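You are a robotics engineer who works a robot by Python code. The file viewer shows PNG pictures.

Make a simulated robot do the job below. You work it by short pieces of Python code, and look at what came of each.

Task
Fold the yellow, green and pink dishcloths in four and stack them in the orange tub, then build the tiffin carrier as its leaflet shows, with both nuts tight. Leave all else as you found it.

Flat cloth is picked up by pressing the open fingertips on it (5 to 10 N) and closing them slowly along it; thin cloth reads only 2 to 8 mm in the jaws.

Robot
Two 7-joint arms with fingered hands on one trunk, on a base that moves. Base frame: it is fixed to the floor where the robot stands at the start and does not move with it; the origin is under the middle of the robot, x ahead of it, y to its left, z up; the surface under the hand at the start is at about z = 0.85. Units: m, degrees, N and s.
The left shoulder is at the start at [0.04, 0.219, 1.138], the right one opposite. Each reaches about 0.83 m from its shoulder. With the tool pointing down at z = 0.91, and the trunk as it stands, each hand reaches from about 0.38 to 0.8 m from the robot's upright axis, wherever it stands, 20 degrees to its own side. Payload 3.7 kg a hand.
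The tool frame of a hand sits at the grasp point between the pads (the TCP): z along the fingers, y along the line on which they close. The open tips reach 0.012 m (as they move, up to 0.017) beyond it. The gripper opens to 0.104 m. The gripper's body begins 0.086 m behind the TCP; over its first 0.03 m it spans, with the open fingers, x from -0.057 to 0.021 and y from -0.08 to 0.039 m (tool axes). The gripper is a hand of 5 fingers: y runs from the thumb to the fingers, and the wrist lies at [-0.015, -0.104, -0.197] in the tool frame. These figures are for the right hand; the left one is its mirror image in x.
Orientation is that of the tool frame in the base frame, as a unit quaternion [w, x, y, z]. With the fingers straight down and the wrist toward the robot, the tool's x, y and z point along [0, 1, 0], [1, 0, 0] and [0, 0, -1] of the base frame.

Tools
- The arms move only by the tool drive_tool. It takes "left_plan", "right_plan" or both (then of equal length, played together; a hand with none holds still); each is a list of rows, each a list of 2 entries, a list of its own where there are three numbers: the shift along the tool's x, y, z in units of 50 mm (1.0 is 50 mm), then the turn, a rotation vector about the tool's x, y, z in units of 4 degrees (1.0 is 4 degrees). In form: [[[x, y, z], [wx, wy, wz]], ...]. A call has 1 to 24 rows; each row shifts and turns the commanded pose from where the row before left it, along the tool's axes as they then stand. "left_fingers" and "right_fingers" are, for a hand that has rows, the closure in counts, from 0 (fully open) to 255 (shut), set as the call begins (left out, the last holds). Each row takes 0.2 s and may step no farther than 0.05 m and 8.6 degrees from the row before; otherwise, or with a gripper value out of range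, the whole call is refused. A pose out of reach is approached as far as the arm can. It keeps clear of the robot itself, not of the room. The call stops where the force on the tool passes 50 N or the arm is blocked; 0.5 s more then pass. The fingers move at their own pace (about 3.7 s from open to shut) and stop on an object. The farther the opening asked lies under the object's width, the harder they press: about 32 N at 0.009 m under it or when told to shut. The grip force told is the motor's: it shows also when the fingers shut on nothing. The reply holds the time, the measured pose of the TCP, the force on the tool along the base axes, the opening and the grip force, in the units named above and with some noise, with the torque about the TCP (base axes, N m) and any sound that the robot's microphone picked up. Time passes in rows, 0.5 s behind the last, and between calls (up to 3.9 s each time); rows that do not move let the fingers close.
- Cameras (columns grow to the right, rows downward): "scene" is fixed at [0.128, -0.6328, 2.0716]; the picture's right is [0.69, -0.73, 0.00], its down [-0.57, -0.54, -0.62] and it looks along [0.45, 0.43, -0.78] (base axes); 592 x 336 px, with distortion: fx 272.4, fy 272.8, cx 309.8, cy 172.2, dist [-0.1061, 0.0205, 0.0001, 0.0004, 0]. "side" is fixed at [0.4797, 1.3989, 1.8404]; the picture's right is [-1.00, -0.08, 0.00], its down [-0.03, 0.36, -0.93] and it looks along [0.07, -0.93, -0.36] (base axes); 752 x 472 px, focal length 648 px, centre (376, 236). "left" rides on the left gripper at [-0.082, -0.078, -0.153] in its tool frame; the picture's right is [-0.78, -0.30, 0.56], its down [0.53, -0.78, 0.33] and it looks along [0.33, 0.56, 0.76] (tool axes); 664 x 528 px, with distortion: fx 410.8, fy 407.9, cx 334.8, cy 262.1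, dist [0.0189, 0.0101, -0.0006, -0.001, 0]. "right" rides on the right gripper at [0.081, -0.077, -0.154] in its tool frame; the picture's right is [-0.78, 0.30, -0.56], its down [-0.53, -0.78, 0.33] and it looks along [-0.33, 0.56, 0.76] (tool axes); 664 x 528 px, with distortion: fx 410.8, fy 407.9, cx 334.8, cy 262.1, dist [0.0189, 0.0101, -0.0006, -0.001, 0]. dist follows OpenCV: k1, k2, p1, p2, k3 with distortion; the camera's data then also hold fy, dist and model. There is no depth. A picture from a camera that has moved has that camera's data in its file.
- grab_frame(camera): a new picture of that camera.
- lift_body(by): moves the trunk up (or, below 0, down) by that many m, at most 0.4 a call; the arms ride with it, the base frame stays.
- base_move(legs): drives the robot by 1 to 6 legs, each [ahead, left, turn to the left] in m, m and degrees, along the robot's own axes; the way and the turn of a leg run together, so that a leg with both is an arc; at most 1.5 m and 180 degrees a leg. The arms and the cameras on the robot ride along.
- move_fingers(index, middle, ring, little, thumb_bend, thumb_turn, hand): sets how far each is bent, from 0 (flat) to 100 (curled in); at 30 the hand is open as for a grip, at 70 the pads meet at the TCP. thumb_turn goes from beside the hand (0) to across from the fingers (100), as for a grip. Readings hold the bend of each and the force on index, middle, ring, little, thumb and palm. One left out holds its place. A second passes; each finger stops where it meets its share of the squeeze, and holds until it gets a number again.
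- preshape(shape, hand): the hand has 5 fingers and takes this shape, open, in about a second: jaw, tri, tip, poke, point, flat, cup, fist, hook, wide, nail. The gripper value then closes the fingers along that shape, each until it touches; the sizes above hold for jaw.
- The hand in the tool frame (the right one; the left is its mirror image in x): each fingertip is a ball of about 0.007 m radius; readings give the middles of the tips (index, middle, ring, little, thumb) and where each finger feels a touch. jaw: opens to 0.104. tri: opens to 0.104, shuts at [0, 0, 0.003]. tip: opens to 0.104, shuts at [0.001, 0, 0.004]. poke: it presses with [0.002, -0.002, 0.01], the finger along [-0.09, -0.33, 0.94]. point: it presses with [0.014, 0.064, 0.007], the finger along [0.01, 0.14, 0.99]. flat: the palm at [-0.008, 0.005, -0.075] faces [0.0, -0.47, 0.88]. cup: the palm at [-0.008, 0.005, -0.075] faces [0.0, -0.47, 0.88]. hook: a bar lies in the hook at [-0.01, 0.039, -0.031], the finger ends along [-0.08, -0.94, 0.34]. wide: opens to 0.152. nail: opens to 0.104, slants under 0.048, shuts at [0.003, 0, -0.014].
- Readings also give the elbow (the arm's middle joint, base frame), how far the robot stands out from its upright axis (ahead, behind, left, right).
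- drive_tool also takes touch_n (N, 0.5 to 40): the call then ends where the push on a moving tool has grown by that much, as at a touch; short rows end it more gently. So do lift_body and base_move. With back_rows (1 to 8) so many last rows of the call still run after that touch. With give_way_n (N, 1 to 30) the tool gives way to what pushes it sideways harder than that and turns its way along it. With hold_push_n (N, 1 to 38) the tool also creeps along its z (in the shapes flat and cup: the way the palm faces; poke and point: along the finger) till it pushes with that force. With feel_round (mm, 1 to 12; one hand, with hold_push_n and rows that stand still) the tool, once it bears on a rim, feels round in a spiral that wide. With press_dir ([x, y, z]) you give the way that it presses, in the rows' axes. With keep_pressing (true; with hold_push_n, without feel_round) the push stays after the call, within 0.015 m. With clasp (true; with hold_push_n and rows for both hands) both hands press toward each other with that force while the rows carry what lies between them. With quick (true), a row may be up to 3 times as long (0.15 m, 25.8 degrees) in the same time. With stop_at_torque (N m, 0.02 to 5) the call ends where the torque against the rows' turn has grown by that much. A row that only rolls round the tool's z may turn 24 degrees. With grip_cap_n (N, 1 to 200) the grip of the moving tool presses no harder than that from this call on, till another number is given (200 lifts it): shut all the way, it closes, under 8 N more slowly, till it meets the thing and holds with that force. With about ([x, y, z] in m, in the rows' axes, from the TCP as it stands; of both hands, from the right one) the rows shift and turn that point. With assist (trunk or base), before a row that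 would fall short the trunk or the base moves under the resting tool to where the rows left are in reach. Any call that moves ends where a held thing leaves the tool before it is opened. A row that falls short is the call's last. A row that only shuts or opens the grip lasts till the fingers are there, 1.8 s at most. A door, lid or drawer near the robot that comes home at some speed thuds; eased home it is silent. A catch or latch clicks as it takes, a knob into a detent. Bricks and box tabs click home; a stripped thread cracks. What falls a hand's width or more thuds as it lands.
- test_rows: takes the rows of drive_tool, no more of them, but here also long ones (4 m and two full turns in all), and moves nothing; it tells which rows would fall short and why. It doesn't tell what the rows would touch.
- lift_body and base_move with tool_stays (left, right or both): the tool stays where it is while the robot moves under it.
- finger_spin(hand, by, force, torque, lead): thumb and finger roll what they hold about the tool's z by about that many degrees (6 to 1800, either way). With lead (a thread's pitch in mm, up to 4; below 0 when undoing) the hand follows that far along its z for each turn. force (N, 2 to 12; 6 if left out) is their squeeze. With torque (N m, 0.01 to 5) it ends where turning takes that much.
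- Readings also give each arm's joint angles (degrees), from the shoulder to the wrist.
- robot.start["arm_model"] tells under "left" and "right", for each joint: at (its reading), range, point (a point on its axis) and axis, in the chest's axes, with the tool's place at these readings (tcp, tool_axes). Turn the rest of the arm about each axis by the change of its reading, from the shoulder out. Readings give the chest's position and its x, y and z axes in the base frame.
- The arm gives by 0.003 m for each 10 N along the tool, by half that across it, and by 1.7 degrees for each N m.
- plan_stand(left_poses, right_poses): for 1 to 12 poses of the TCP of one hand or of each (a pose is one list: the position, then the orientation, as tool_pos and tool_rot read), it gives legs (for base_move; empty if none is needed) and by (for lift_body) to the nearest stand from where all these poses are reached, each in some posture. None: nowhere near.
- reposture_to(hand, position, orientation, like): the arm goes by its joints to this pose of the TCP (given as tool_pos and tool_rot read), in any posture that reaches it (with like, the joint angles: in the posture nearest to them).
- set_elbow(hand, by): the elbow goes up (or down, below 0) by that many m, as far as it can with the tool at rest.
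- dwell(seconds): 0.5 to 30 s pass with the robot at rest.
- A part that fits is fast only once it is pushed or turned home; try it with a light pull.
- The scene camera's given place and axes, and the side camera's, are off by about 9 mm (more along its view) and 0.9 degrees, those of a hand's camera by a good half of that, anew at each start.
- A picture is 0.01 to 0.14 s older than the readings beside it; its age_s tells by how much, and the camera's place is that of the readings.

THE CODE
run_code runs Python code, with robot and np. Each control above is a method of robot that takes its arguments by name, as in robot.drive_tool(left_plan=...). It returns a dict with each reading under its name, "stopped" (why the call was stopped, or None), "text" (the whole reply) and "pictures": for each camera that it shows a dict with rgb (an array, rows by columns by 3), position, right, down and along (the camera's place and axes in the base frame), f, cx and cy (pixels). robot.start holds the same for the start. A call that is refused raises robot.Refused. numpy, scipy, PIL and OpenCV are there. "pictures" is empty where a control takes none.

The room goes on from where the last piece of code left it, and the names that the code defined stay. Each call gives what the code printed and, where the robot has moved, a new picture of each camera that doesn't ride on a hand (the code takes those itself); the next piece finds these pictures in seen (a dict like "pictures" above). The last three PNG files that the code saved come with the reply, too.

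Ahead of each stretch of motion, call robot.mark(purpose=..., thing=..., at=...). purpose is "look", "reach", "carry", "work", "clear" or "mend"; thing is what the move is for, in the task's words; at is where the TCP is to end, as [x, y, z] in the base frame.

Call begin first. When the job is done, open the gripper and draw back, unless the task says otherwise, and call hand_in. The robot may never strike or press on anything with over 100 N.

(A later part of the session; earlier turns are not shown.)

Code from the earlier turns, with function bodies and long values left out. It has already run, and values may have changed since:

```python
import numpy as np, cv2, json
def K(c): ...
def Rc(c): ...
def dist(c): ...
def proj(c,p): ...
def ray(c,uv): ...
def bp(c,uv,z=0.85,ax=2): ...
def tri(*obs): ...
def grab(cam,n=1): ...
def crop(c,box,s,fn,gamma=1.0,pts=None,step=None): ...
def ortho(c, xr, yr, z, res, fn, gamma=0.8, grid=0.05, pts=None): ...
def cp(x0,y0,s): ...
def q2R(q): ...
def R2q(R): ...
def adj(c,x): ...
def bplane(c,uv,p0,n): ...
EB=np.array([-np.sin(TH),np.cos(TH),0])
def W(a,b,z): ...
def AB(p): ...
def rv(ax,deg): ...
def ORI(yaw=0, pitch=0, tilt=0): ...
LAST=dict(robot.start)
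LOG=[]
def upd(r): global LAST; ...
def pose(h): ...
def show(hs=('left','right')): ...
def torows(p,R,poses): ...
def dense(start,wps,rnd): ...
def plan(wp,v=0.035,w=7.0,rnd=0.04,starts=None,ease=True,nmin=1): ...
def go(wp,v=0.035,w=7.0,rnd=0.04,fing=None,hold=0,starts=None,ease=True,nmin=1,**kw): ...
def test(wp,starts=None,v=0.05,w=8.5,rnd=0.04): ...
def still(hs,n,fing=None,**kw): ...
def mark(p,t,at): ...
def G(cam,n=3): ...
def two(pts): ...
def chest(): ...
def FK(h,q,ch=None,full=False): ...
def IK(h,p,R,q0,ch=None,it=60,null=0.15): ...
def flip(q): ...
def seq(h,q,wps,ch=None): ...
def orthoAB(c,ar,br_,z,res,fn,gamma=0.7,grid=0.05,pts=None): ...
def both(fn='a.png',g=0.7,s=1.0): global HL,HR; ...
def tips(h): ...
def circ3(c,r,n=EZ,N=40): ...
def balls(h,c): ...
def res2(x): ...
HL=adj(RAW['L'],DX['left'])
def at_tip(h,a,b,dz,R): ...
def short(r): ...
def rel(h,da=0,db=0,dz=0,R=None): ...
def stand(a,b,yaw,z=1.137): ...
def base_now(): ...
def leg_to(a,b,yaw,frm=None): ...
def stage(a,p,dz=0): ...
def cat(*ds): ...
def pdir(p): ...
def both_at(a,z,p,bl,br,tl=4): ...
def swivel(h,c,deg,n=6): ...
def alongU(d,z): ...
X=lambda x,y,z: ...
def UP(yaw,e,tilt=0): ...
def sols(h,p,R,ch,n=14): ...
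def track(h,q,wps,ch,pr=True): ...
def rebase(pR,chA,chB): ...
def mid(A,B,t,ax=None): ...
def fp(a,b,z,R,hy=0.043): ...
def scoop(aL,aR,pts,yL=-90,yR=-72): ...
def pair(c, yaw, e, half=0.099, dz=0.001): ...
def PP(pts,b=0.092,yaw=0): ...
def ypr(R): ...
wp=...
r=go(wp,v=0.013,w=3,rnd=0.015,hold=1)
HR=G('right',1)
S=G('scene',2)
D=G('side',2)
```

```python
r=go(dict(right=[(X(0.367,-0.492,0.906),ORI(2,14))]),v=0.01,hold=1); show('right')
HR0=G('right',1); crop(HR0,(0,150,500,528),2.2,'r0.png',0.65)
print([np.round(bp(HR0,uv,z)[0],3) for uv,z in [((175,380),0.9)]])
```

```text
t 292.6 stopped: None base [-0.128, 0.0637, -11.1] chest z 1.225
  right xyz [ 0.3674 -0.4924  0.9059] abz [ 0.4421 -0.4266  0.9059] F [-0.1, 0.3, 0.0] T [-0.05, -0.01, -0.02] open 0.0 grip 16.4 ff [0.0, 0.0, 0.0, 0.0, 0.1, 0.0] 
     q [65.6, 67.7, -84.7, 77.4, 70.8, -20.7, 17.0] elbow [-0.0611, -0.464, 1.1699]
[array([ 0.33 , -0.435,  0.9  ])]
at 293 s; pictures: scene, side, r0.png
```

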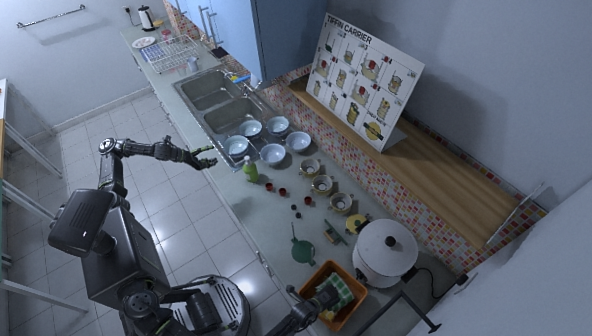

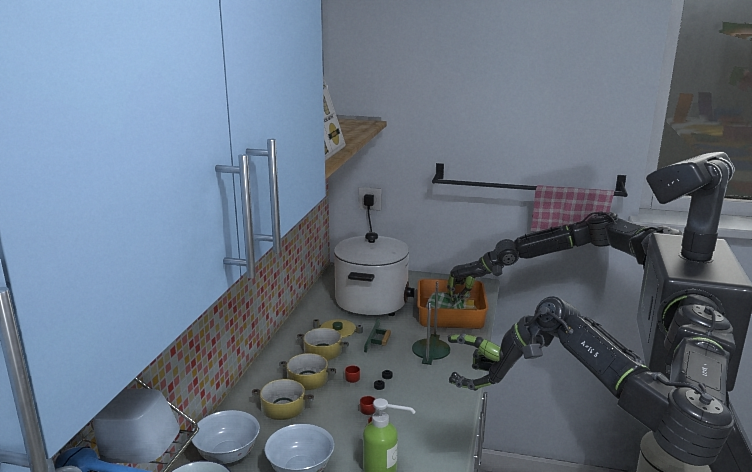

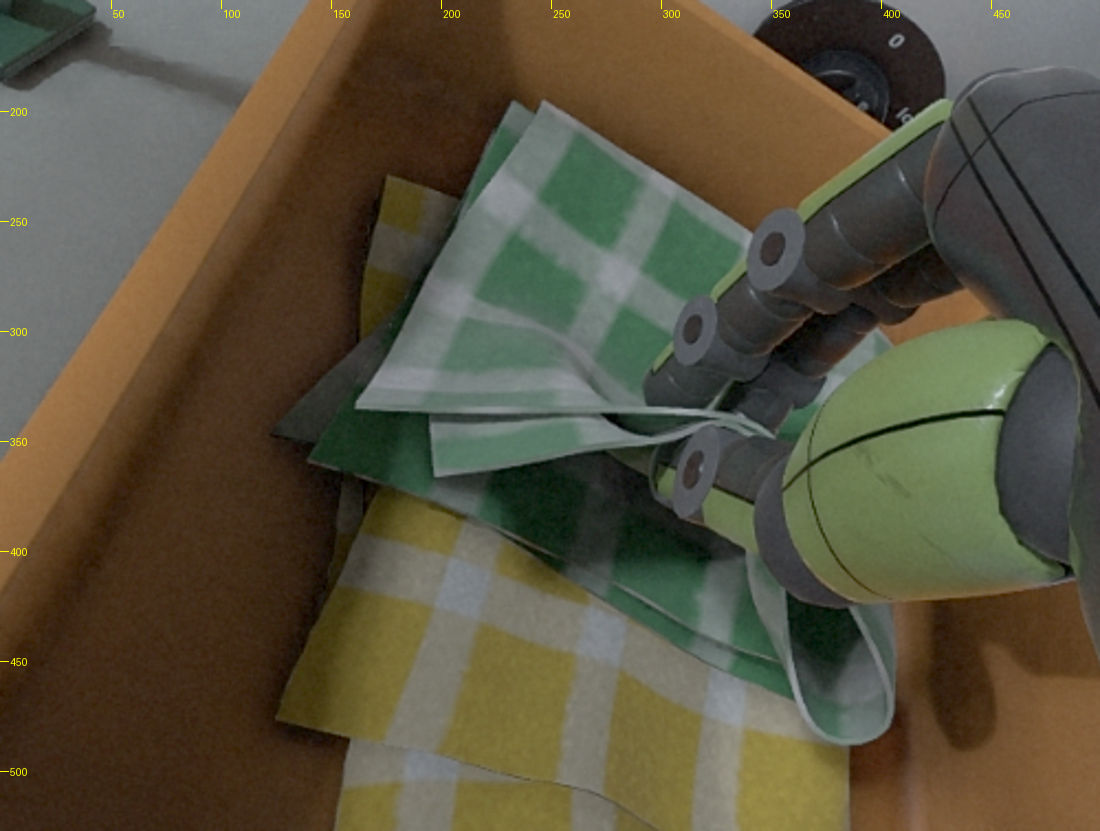

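```python
mark('clear','green dishcloth',X(0.34,-0.47,1.04))
r=still('right',3,fing={'right':190})
r=go(dict(right=[(X(0.357,-0.492,0.95),ORI(2,10)),(X(0.34,-0.47,1.04),ORI(6,10))]),v=0.022,w=4,rnd=0.02); show('right')
HR=G('right',2); S=G('scene',3); D=G('side',2)
crop(HR,(0,150,500,528),2.2,'r.png',0.65); crop(D,(405,245,505,330),8,'d.png',0.7)
ortho(HR,(0.25,0.52),(-0.63,-0.37),0.885,0.0003,'o.png')
```

```text
t 296.0 stopped: None base [-0.128, 0.0637, -11.1] chest z 1.225
  right xyz [ 0.3399 -0.4702  1.0405] abz [ 0.4114 -0.4091  1.0405] F [0.0, 0.3, 0.0] T [-0.06, -0.01, -0.03] open 0.0279 grip 0.0 ff [0.0, 0.0, 0.0, 0.0, 0.0, 0.1] 
     q [78.2, 75.4, -76.7, 90.4, 79.7, -45.3, 10.0] elbow [-0.093, -0.474, 1.21]
at 296 s; pictures: scene, side, r.png, d.png, o.png
```

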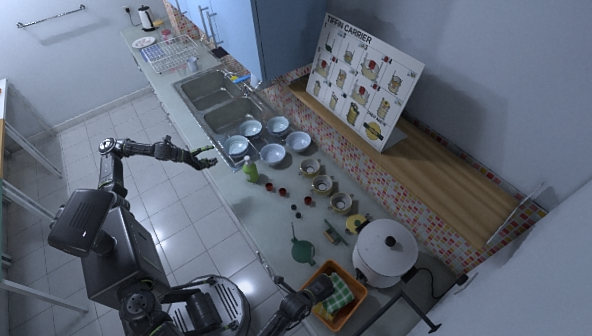

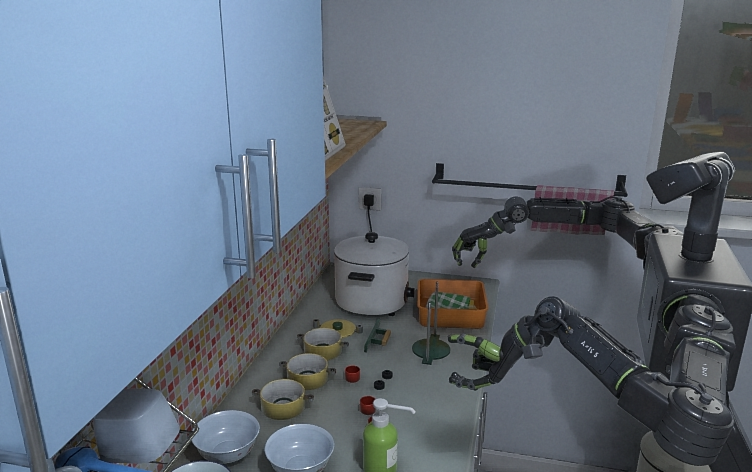

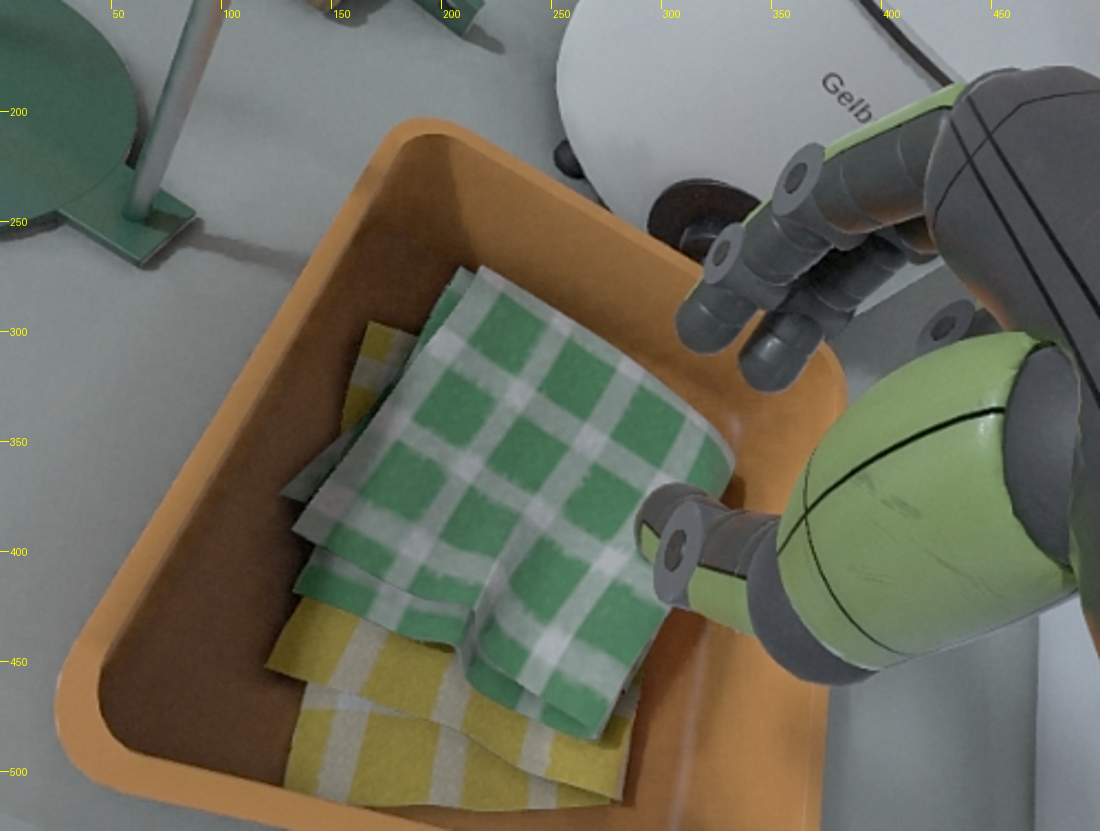

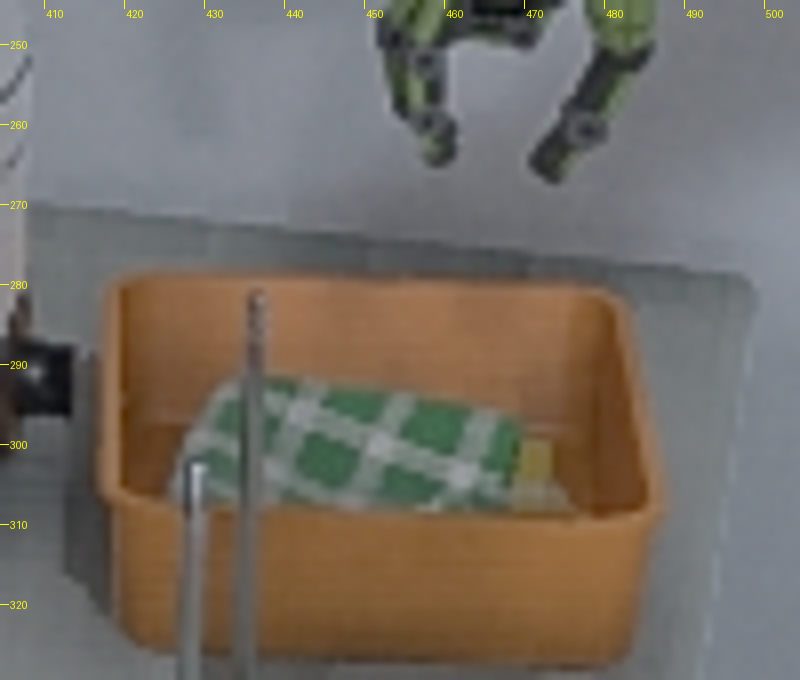

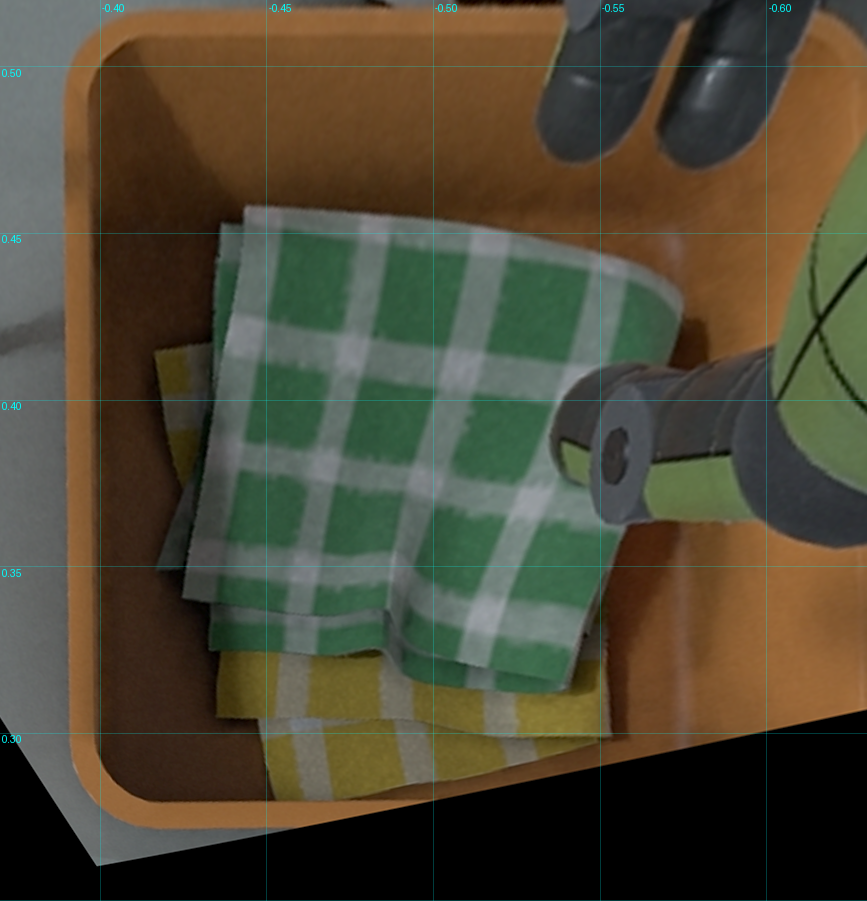

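```python
SP=(-0.11,0.03,-70); chP=stand(*SP,z=1.225); ch=chest()
pre=dict(left=(W(0.205,-0.475,1.168),UP(-89,12)),right=(W(0.012,-0.48,1.168),UP(-71,12)))
now={h:rebase(pre[h],chP,ch) for h in pre}
for h in now: print(h,AB(now[h][0]),*ypr(now[h][1]))
wpP=dict(right=[(W(0.39,-0.36,1.13),ORI(10,22)@rv([0,0,1],-15)),(W(0.39,-0.17,1.2),ORI(0,60)@rv([0,0,1],-90)),now['right']],
         left=[(W(0.37,0.32,1.16),UP(-11,-3)),(W(0.40,0.26,1.165),UP(-15,3)),now['left']])
qs={}
for h in wpP: qs[h]=track(h,np.array(LAST[h+'_joint angles']),wpP[h],ch)
sc=scoop(0.205,0.018,[(-0.57,1.075,30),(-0.628,1.076,32),(-0.626,1.103,32),(-0.58,1.113,29)])
po=[pair((0.112,-0.55,1.27),-90,10),pair((0.112,-0.5,1.42),-88,0),pair((0.112,-0.43,1.40),-85,0)]
for h in sc: track(h,qs[h],sc[h]+[x[h][0] for x in po],chP)
for l in LOG:
    if 197<l['clock']<218:
        for h in ('left','right'):
            R=q2R(l[h+'_tool_rot']); print(l['clock'],h,AB(np.array(l[h+'_tool_pos'])),*ypr(R),l[h+'_opening'],np.round(l[h+'_joint angles']),l[h+'_ft_force'])
D=G('side',3); crop(D,(515,165,640,245),8,'d.png',0.8)
```

```text
left [0.4511 0.1475 1.1671] [ 0.19 -0.07 -0.98] [ 0.91 -0.35  0.21]
right [ 0.3842 -0.0336  1.1671] [ 0.21 -0.01 -0.98] [ 0.98 -0.05  0.21]
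  right [ 0.39 -0.36  1.13] [ 81.  81. -71.  99.  96. -42. -13.] err 0.000 step 9 elb [-0.05 -0.49  1.22] wr [ 0.24 -0.43  1.28]
  right [ 0.39 -0.17  1.2 ] [ 86.  68. -68. 117.  88. -41. -61.] err 0.000 step 6 elb [ 0.02 -0.47  1.22] wr [ 0.23 -0.27  1.31]
  right [ 0.38 -0.03  1.17] [ 101.   24. -101.  124.   32.  -94.  -76.] err 0.000 step 7 elb [ 0.19 -0.3   1.28] wr [ 0.17 -0.01  1.23]
  left [0.37 0.32 1.16] [  99.   80.  -89.  132.   61.  -61. -129.] err 0.000 step 5 elb [-0.01  0.57  1.24] wr [0.18 0.34 1.27]
  left [0.4  0.26 1.16] [  96.   70.  -90.  130.   50.  -58. -120.] err 0.000 step 6 elb [0.05 0.55 1.24] wr [0.2  0.3  1.26]
  left [0.45 0.15 1.17] [  90.   50.  -89.  120.   31.  -56. -109.] err 0.000 step 5 elb [0.14 0.48 1.23] wr [0.25 0.21 1.23]
  left [ 0.2  -0.55  1.11] [ 69.  40. -85. 101. -12. -41. -91.] err 0.000 step 15 elb [ 0.37 -0.09  1.14] wr [ 0.19 -0.32  1.11]
  left [ 0.2  -0.6   1.11] [ 69.  31. -83.  86. -16. -34. -89.] err 0.000 step 8 elb [ 0.34 -0.13  1.13] wr [ 0.19 -0.38  1.1 ]
  left [ 0.2  -0.6   1.14] [ 73.  32. -84.  88. -10. -36. -91.] err 0.000 step 5 elb [ 0.34 -0.13  1.15] wr [ 0.19 -0.38  1.12]
  left [ 0.2  -0.56  1.15] [ 76.  39. -86. 101.  -2. -42. -95.] err 0.000 step 7 elb [ 0.37 -0.1   1.17] wr [ 0.19 -0.33  1.15]
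  left [ 0.21 -0.55  1.27] [ 108.   39.  -93.   98.   58.  -50. -125.] err 0.000 step 21 elb [ 0.37 -0.1   1.3 ] wr [ 0.2  -0.34  1.34]
  left [ 0.21 -0.5   1.42] [ 126.   33.  -86.   83.   87.  -73. -143.] err 0.000 step 9 elb [ 0.33 -0.08  1.39] wr [ 0.19 -0.3   1.53]
  left [ 0.21 -0.42  1.4 ] [ 129.   43.  -85.  103.   86.  -78. -131.] err 0.000 step 10 elb [ 0.37 -0.04  1.38] wr [ 0.18 -0.23  1.51]
  right [ 0.01 -0.54  1.11] [  90.   24. -115.  111.   -2.  -89.  -67.] err 0.000 step 12 elb [-0.3  -0.4   1.22] wr [-0.04 -0.33  1.1 ]
  right [ 0.01 -0.6   1.11] [  89.   25. -114.  101.   -5.  -78.  -67.] err 0.000 step 5 elb [-0.31 -0.4   1.21] wr [-0.04 -0.38  1.09]
  right [ 0.01 -0.6   1.14] [  92.   26. -112.  103.   -3.  -79.  -70.] err 0.000 step 3 elb [-0.32 -0.4   1.23] wr [-0.04 -0.38  1.12]
  right [ 0.01 -0.55  1.15] [  92.   26. -109.  113.    3.  -86.  -73.] err 0.000 step 5 elb [-0.32 -0.4   1.23] wr [-0.04 -0.34  1.14]
  right [ 0.01 -0.55  1.27] [109.  27. -91. 108.  46. -85. -95.] err 0.000 step 11 elb [-0.33 -0.38  1.32] wr [-0.04 -0.34  1.34]
  right [ 0.01 -0.5   1.42] [ 126.   21.  -80.   90.   75.  -94. -113.] err 0.000 step 8 elb [-0.31 -0.34  1.41] wr [-0.04 -0.31  1.52]
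  right [ 0.01 -0.44  1.4 ] [ 128.   22.  -78.  103.   79.  -97. -104.] err 0.000 step 7 elb [-0.32 -0.33  1.42] wr [-0.05 -0.25  1.5 ]
197.6 left [ 0.479  -0.4797  1.1772] [ 0.01 -0.2  -0.98] [ 0.03 -0.98  0.2 ] 0.073 [  62.   67.  -53.  111.   65.  -42. -160.] [0.0, 1.3, 0.5]
197.6 right [ 0.267  -0.4874  1.1782] [ 0.07 -0.19 -0.98] [ 0.36 -0.91  0.21] 0.0743 [ 105.   -3.  -99.  103.   42. -101.  -70.] [0.1, 0.0, 0.0]
205.5 left [ 0.4951 -0.6008  1.1487] [-0.   -0.53 -0.85] [-0.   -0.85  0.53] 0.073 [  65.   48.  -67.   82.   43.   -7. -150.] [0.5, 1.5, 0.4]
205.5 right [ 0.2988 -0.5978  1.1442] [ 0.17 -0.5  -0.85] [ 0.26 -0.81  0.53] 0.0743 [ 80.  -1. -95.  81.  -5. -92. -83.] [0.2, 0.0, -0.4]
207.5 left [ 0.4966 -0.5554  1.1602] [-0.   -0.49 -0.87] [ 0.   -0.87  0.49] 0.073 [  64.   56.  -66.   93.   44.  -12. -148.] [0.2, 1.1, 0.4]
207.5 right [ 0.2999 -0.5527  1.1574] [ 0.15 -0.46 -0.88] [ 0.27 -0.83  0.48] 0.0743 [  78.   -4.  -90.   87.   -4. -100.  -89.] [0.1, -0.1, 0.0]
213.4 left [ 0.4974 -0.5515  1.1493] [-0.   -0.49 -0.87] [ 0.   -0.87  0.49] 0.0 [  62.   57.  -65.   94.   42.  -11. -147.] [0.3, 1.1, 1.0]
213.4 right [ 0.2992 -0.5486  1.1479] [ 0.15 -0.46 -0.88] [ 0.27 -0.83  0.48] 0.0 [  77.   -4.  -91.   87.   -5. -100.  -88.] [0.0, 0.1, -0.2]
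217.3 left [ 0.4661 -0.3895  1.401 ] [ 0.  0. -1.] [ 0.2  -0.98 -0.  ] 0.0 [ 122.   63.  -73.  103.   91.  -84. -152.] [-0.3, 0.9, 0.1]
217.3 right [ 0.2741 -0.431   1.3995] [ 0.  0. -1.] [ 0.5  -0.87 -0.  ] 0.0 [137.  -2. -86.  83.  84. -92. -96.] [-0.2, 0.2, -0.4]
at 296 s; pictures: d.png
```

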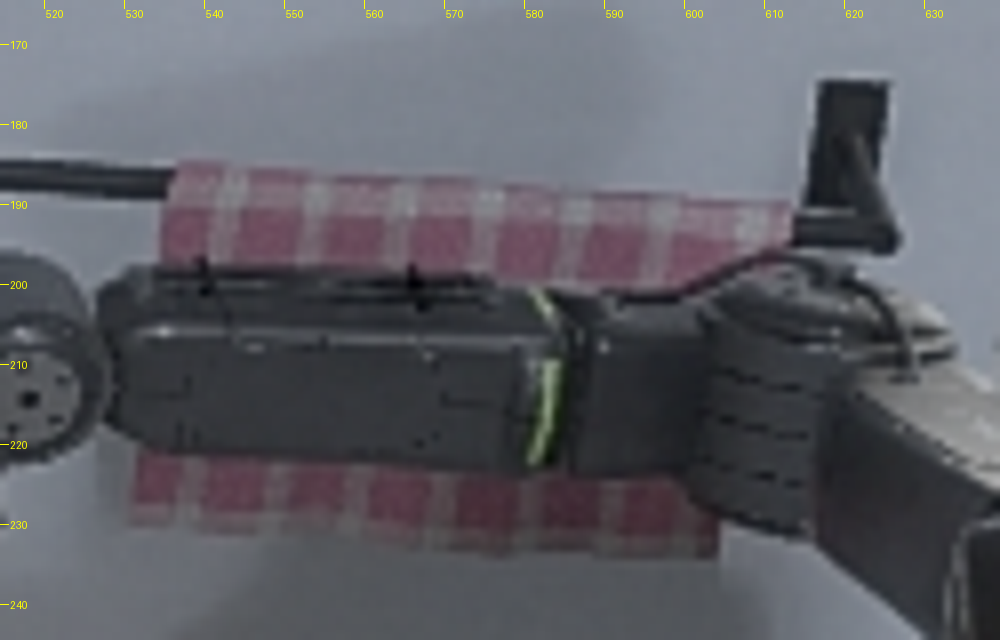

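```python
mark('reach','pink dishcloth',W(0.012,-0.6,1.11))
r=go(wpP,v=0.04,w=8.4,rnd=0.05,fing={'right':80,'left':80}); print(short(r)); show()
r=upd(robot.base_move(legs=[leg_to(*SP)])); show()
both('a.png'); D=G('side',3); crop(D,(500,150,660,290),6,'d.png',0.8)
```

```text
[]
t 302.6 stopped: None base [-0.128, 0.0637, -11.1] chest z 1.2257
  left xyz [0.4682 0.0757 1.1664] abz [0.4498 0.1504 1.1664] F [-0.8, 1.1, 1.0] T [0.03, 0.05, -0.08] open 0.0714 grip 0.0 ff [0.0, 0.1, 0.1, 0.1, 0.0, 0.1] 
     q [90.1, 50.5, -89.3, 121.4, 31.6, -56.3, -109.5] elbow [0.211, 0.4579, 1.2271]
  right xyz [ 0.3734 -0.0952  1.1677] abz [ 0.3839 -0.0336  1.1677] F [-0.1, 0.1, 0.0] T [-0.06, 0.01, -0.01] open 0.0693 grip 0.1 ff [0.1, 0.1, 0.1, 0.0, 0.0, 0.1] 
     q [103.9, 23.6, -102.6, 124.9, 33.4, -93.4, -74.1] elbow [0.134, -0.3211, 1.294]
t 306.1 stopped: None base [-0.1044, 0.0471, -79.3] chest z 1.2257
  left xyz [ 0.1312 -0.5015  1.1662] abz [ 0.2105 -0.4737  1.1662] F [0.6, 1.2, 0.6] T [0.0, -0.02, -0.06] open 0.0714 grip 0.0 ff [0.0, 0.0, 0.0, 0.1, 0.0, 0.0] 
     q [89.8, 50.5, -89.1, 121.3, 31.2, -56.0, -109.0] elbow [0.389, -0.1199, 1.2259]
  right xyz [-0.0627 -0.4768  1.1674] abz [ 0.0152 -0.4807  1.1674] F [0.0, 0.0, 0.0] T [0.01, 0.05, 0.0] open 0.0693 grip 0.1 ff [0.1, 0.1, 0.0, 0.1, 0.0, 0.0] 
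     q [103.9, 23.6, -102.5, 124.9, 33.4, -93.4, -74.0] elbow [-0.363, -0.339, 1.2939]
at 306 s; pictures: scene, side, a.png, d.png
```

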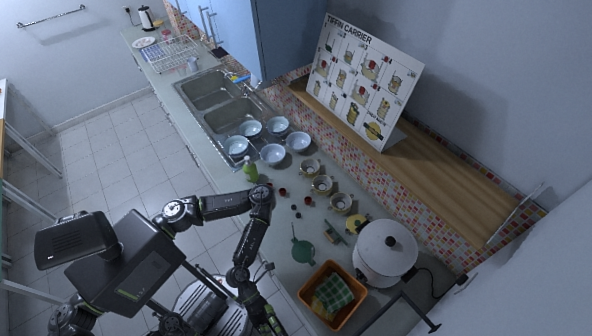

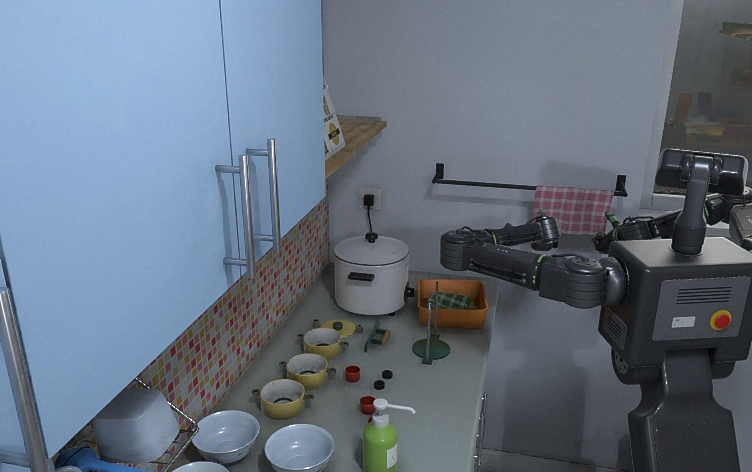

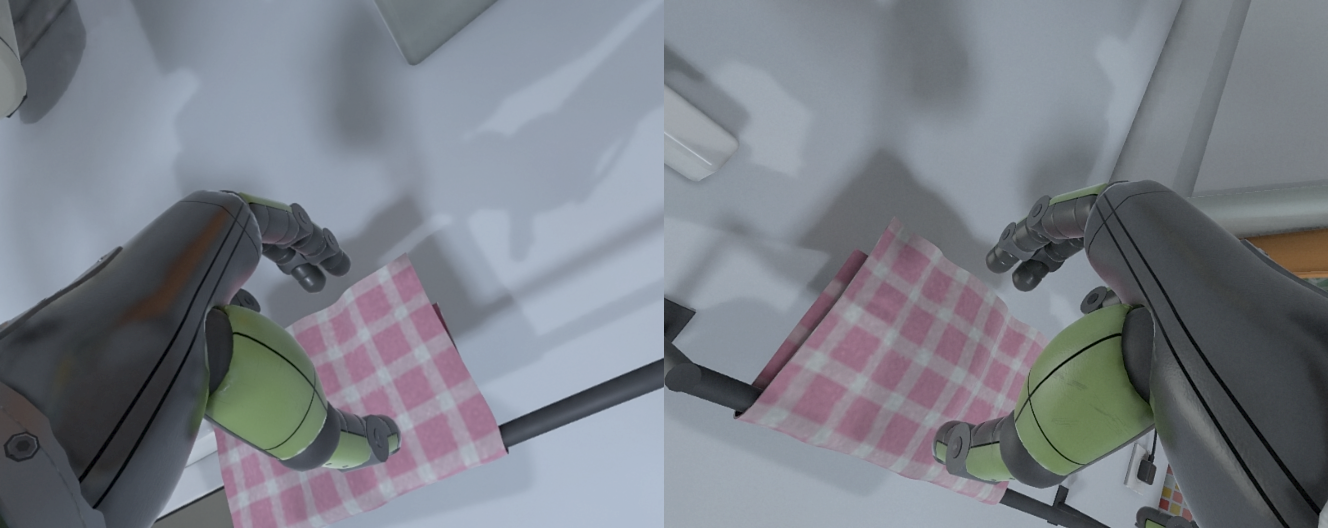

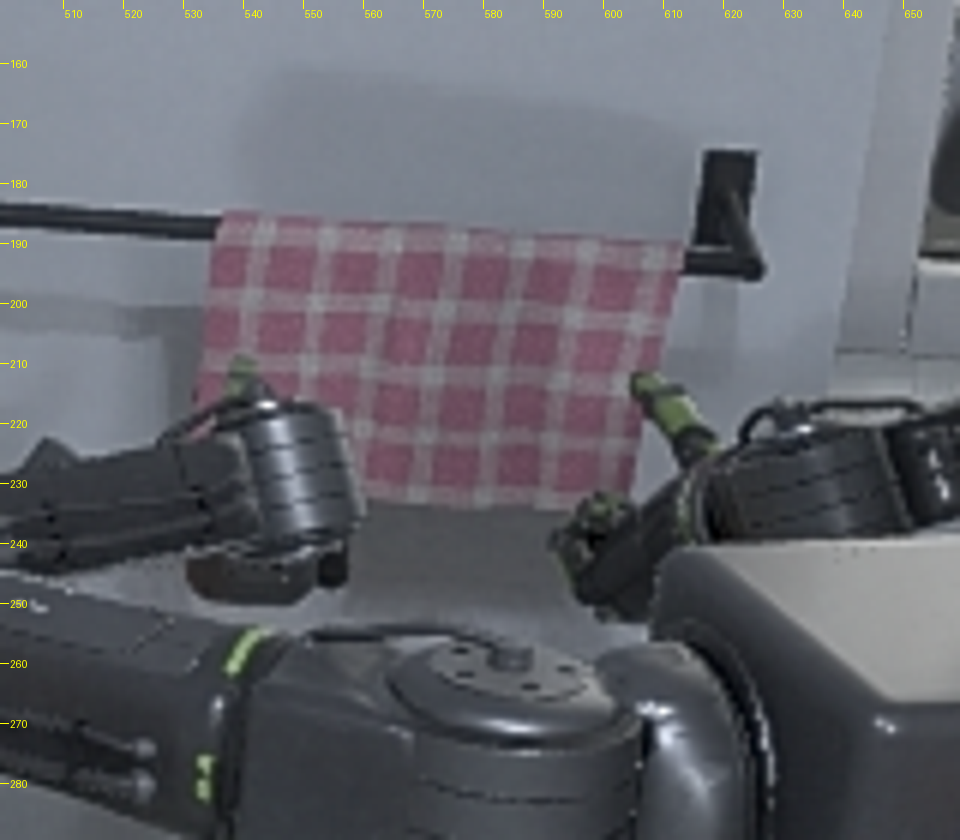

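```python
crop(HL,(260,220,520,470),3.6,'l.png',0.8); crop(HR,(50,190,390,450),3,'r.png',0.8)
p,res=tri((HL,(407,253)),(D,(531,230.2))); print('L',AB(p),res)
p,res=tri((HR,(231,215)),(D,(604.3,233.8))); print('R',AB(p),res)
def onb(c,uv,b): return np.round(AB(np.array(bplane(c,uv,W(0,b,0),EB)).reshape(-1,3)[0]),3)
for b in (-0.585,-0.595,-0.605): print(b,onb(HL,(407,253),b),onb(HR,(231,215),b), 'mid',onb(HL,(340,297),b),onb(HR,(310,275),b))
for b in (-0.61,-0.62,-0.63): print('back',b,onb(HL,(437,303),b),onb(HR,(192,249),b))
print('top',onb(HL,(507,454),-0.604),onb(HR,(74,418),-0.604))
```

```text
L [ 0.2255 -0.6333  1.0857] [0.0036 0.0036]
R [-0.0025 -0.5982  1.1021] [0.0015 0.0015]
-0.585 [ 0.235 -0.585  1.107] [-0.008 -0.585  1.106] mid [ 0.172 -0.585  1.108] [ 0.073 -0.585  1.101]
-0.595 [ 0.233 -0.595  1.103] [-0.004 -0.595  1.102] mid [ 0.168 -0.595  1.104] [ 0.08  -0.595  1.097]
-0.605 [ 0.231 -0.605  1.1  ] [ 0.001 -0.605  1.098] mid [ 0.164 -0.605  1.101] [ 0.088 -0.605  1.092]
back -0.61 [ 0.231 -0.61   1.144] [-0.007 -0.61   1.133]
back -0.62 [ 0.229 -0.62   1.142] [-0.003 -0.62   1.13 ]
back -0.63 [ 0.227 -0.63   1.14 ] [ 0.001 -0.63   1.127]
top [ 0.223 -0.604  1.251] [-0.012 -0.604  1.248]
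at 306 s; pictures: l.png, r.png
```

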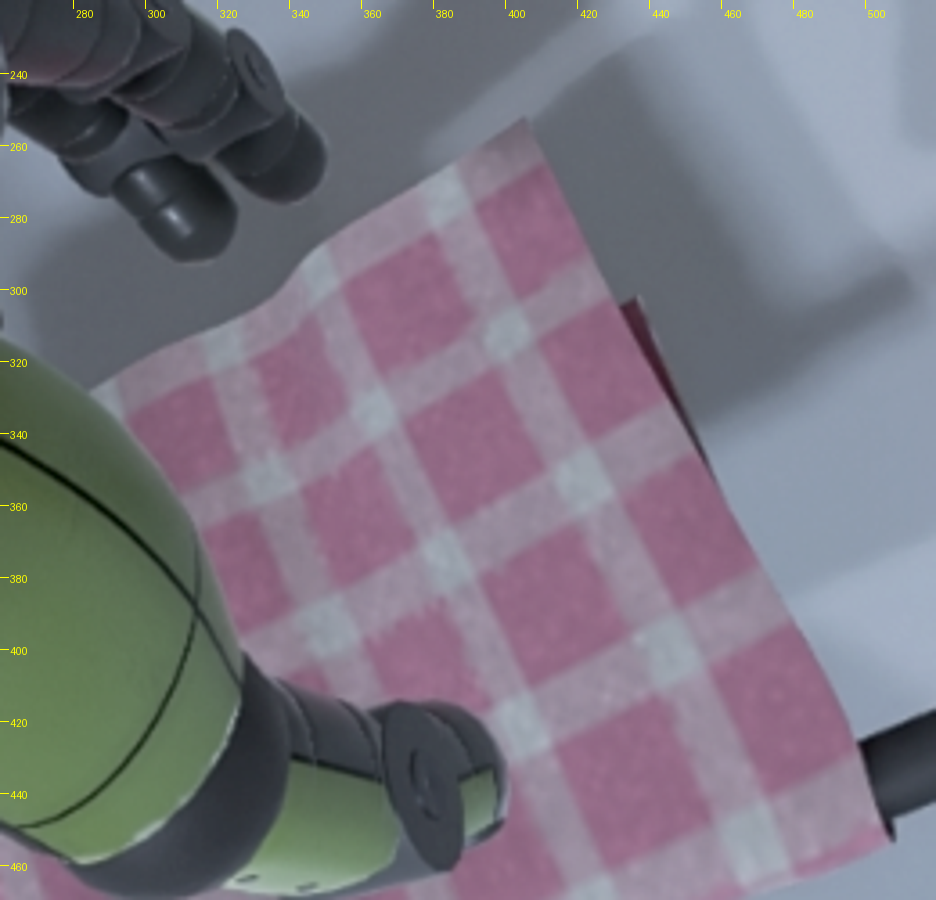

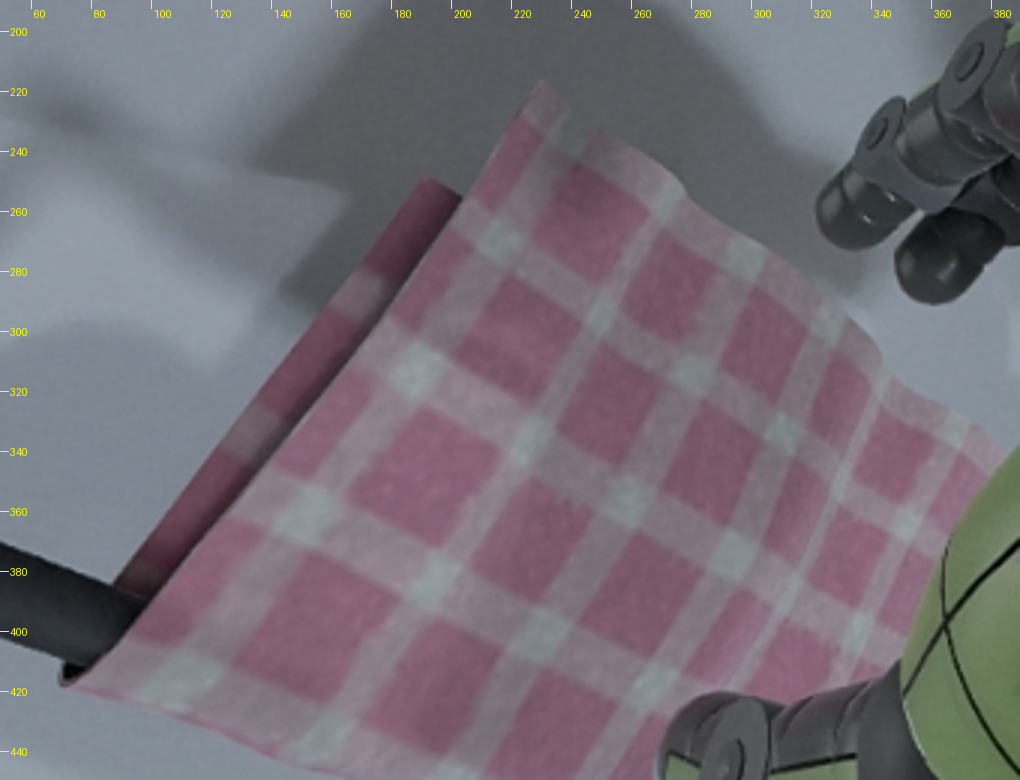

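```python
aL,aR=0.211,0.016
wp=scoop(aL,aR,[(-0.57,1.076,30),(-0.628,1.077,32),(-0.626,1.104,32)])
r=go(wp,v=0.02,w=5,rnd=0.012); print(short(r)); show()
both('a.png')
for h in ('left','right'): print(np.round([AB(t) for t in tips(h)],3))
```

```text
[]
t 309.1 stopped: None base [-0.1044, 0.0471, -79.3] chest z 1.2253
  left xyz [ 0.1093 -0.6256  1.142 ] abz [ 0.209  -0.5997  1.142 ] F [0.4, 1.5, 0.7] T [0.08, -0.05, -0.04] open 0.0716 grip 0.1 ff [0.0, 0.0, 0.0, 0.0, 0.0, 0.0] 
     q [73.1, 33.3, -83.2, 90.2, -8.9, -36.3, -92.9] elbow [0.3241, -0.1809, 1.1478]
  right xyz [-0.0892 -0.5909  1.1382] abz [ 0.0075 -0.5975  1.1382] F [0.0, 0.1, 0.1] T [0.03, 0.05, -0.02] open 0.0695 grip 0.0 ff [0.1, 0.1, 0.1, 0.0, 0.0, 0.0] 
     q [96.7, 25.2, -117.8, 105.5, 0.0, -80.1, -64.9] elbow [-0.3721, -0.344, 1.2507]
[[ 0.218 -0.625  1.108]
 [ 0.2   -0.625  1.109]
 [ 0.185 -0.55   1.119]
 [ 0.172 -0.543  1.116]
 [ 0.209 -0.58   1.18 ]]
[[ 0.007 -0.625  1.104]
 [ 0.024 -0.62   1.104]
 [ 0.016 -0.542  1.115]
 [ 0.025 -0.532  1.111]
 [ 0.001 -0.578  1.177]]
at 309 s; pictures: scene, side, a.png
```

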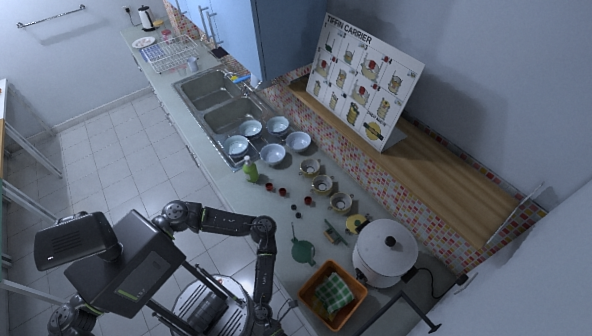

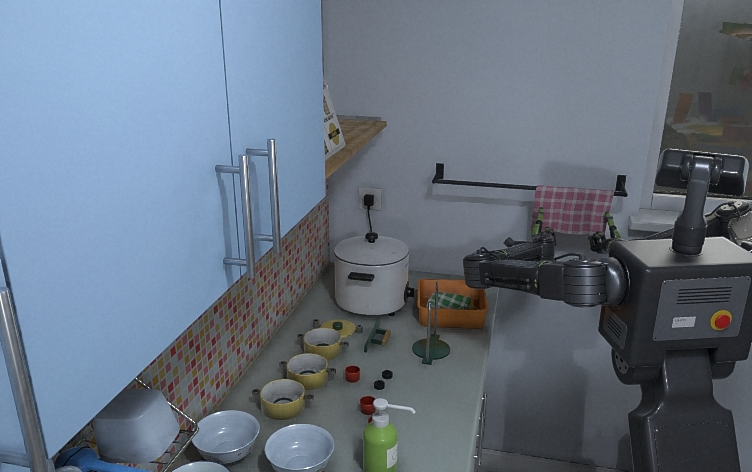

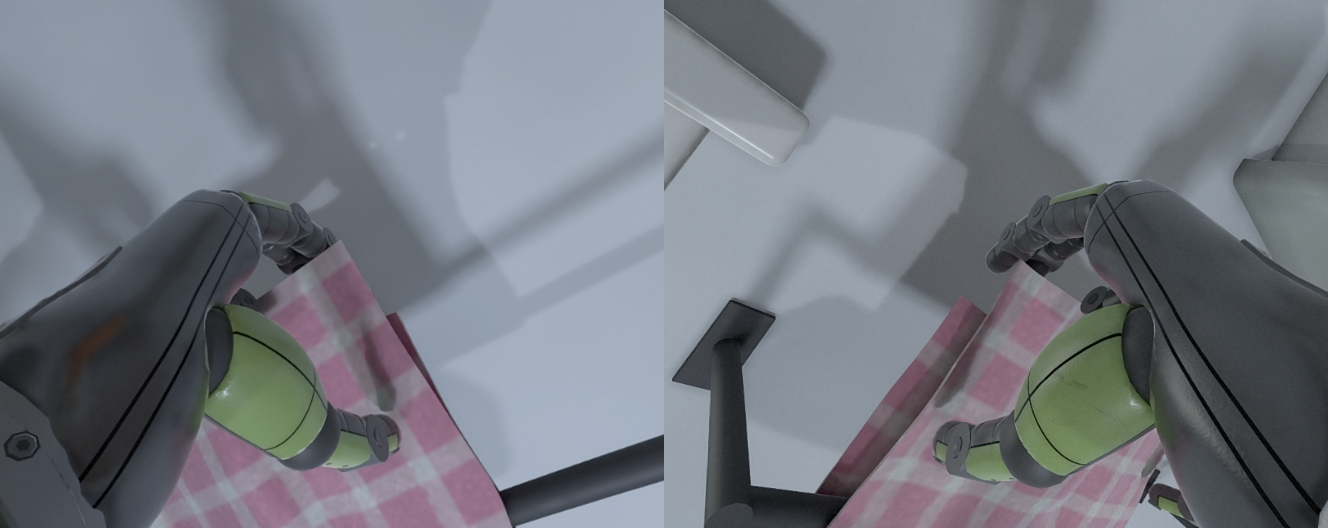

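```python
crop(HL,(220,180,440,360),4,'l.png',0.8); crop(HR,(260,180,480,360),4,'r.png',0.8)
for b in (-0.59,-0.598,-0.606): print(b,onb(HL,(341,240),b),onb(HR,(356,260),b),'edge',onb(HL,(256,302),b),onb(HR,(418,303),b))
for b in (-0.61,-0.62,-0.63): print('back',b,onb(HL,(397,313),b),onb(HR,(298,296),b))
p,res=tri((HR,(356,260)),(D,(604.3,233.8))); print('R',AB(p),res)
```

```text
-0.59 [ 0.236 -0.59   1.103] [-0.009 -0.59   1.102] edge [ 0.185 -0.59   1.104] [ 0.039 -0.59   1.1  ]
-0.598 [ 0.234 -0.598  1.102] [-0.002 -0.598  1.101] edge [ 0.181 -0.598  1.103] [ 0.049 -0.598  1.099]
-0.606 [ 0.231 -0.606  1.101] [ 0.004 -0.606  1.1  ] edge [ 0.176 -0.606  1.102] [ 0.058 -0.606  1.098]
back -0.61 [ 0.233 -0.61   1.144] [-0.009 -0.61   1.129]
back -0.62 [ 0.231 -0.62   1.145] [-0.002 -0.62   1.129]
back -0.63 [ 0.228 -0.63   1.146] [ 0.005 -0.63   1.13 ]
R [-0.0021 -0.5989  1.1022] [0.0012 0.0012]
at 309 s; pictures: l.png, r.png
```

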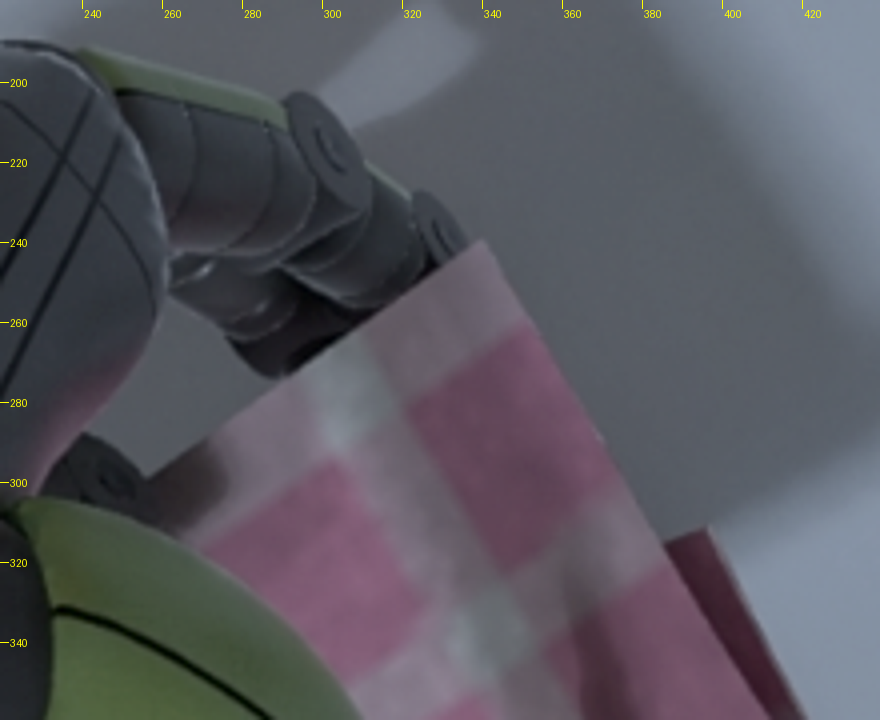

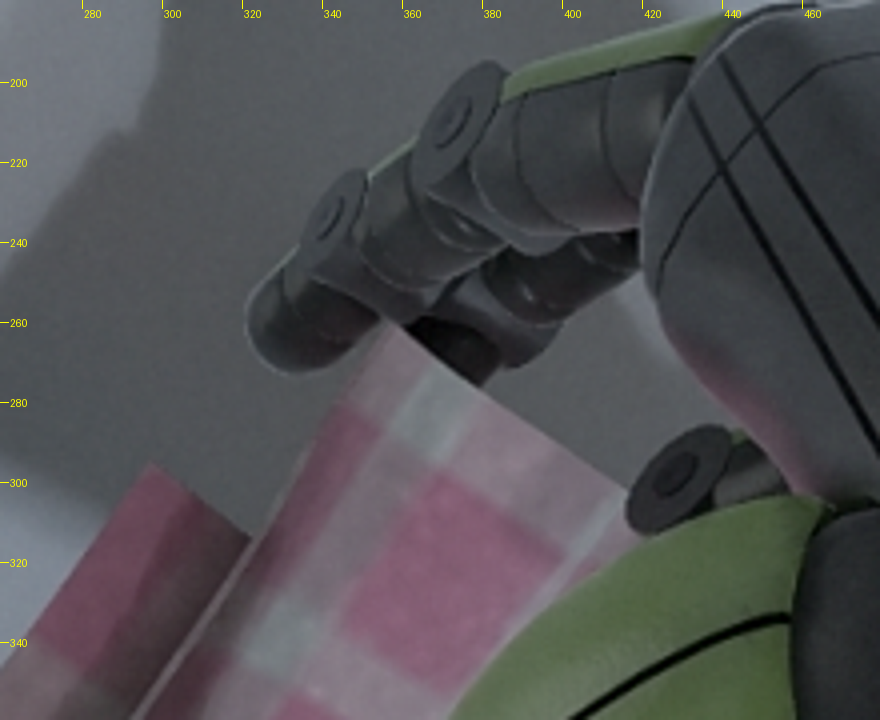

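```python
aL,aR=0.215,0.026
wp=scoop(aL,aR,[(-0.602,1.110,31),(-0.58,1.116,29)])
r=go(wp,v=0.012,w=5,rnd=0.008); print(short(r))
both('a0.png')
r=go(dict(left=[rel('left',0,0.004,-0.011)],right=[rel('right',0,0.004,-0.010)]),v=0.0012,ease=False,fing={'left':255,'right':255},grip_cap_n=16,hold=3); show()
both('a.png')
```

```text
[]
t 313.9 stopped: None base [-0.1044, 0.0471, -79.3] chest z 1.2253
  left xyz [ 0.1231 -0.5796  1.1434] abz [ 0.2151 -0.5521  1.1434] F [0.7, 0.9, 1.2] T [0.14, -0.05, -0.08] open 0.0 grip 15.7 ff [0.0, 0.1, 0.0, 0.1, 0.0, 0.0] 
     q [74.0, 41.2, -84.7, 102.8, -4.1, -41.2, -94.9] elbow [0.3559, -0.1521, 1.1583]
  right xyz [-0.0708 -0.5442  1.1417] abz [ 0.0181 -0.5485  1.1417] F [-0.2, 0.0, -0.1] T [0.0, 0.05, 0.02] open 0.0 grip 9.0 ff [0.0, 0.0, 0.1, 0.0, 0.0, 0.0] 
     q [97.0, 23.2, -115.2, 113.2, 4.5, -87.9, -66.7] elbow [-0.361, -0.3461, 1.2541]
at 315 s; pictures: scene, side, a0.png, a.png
```

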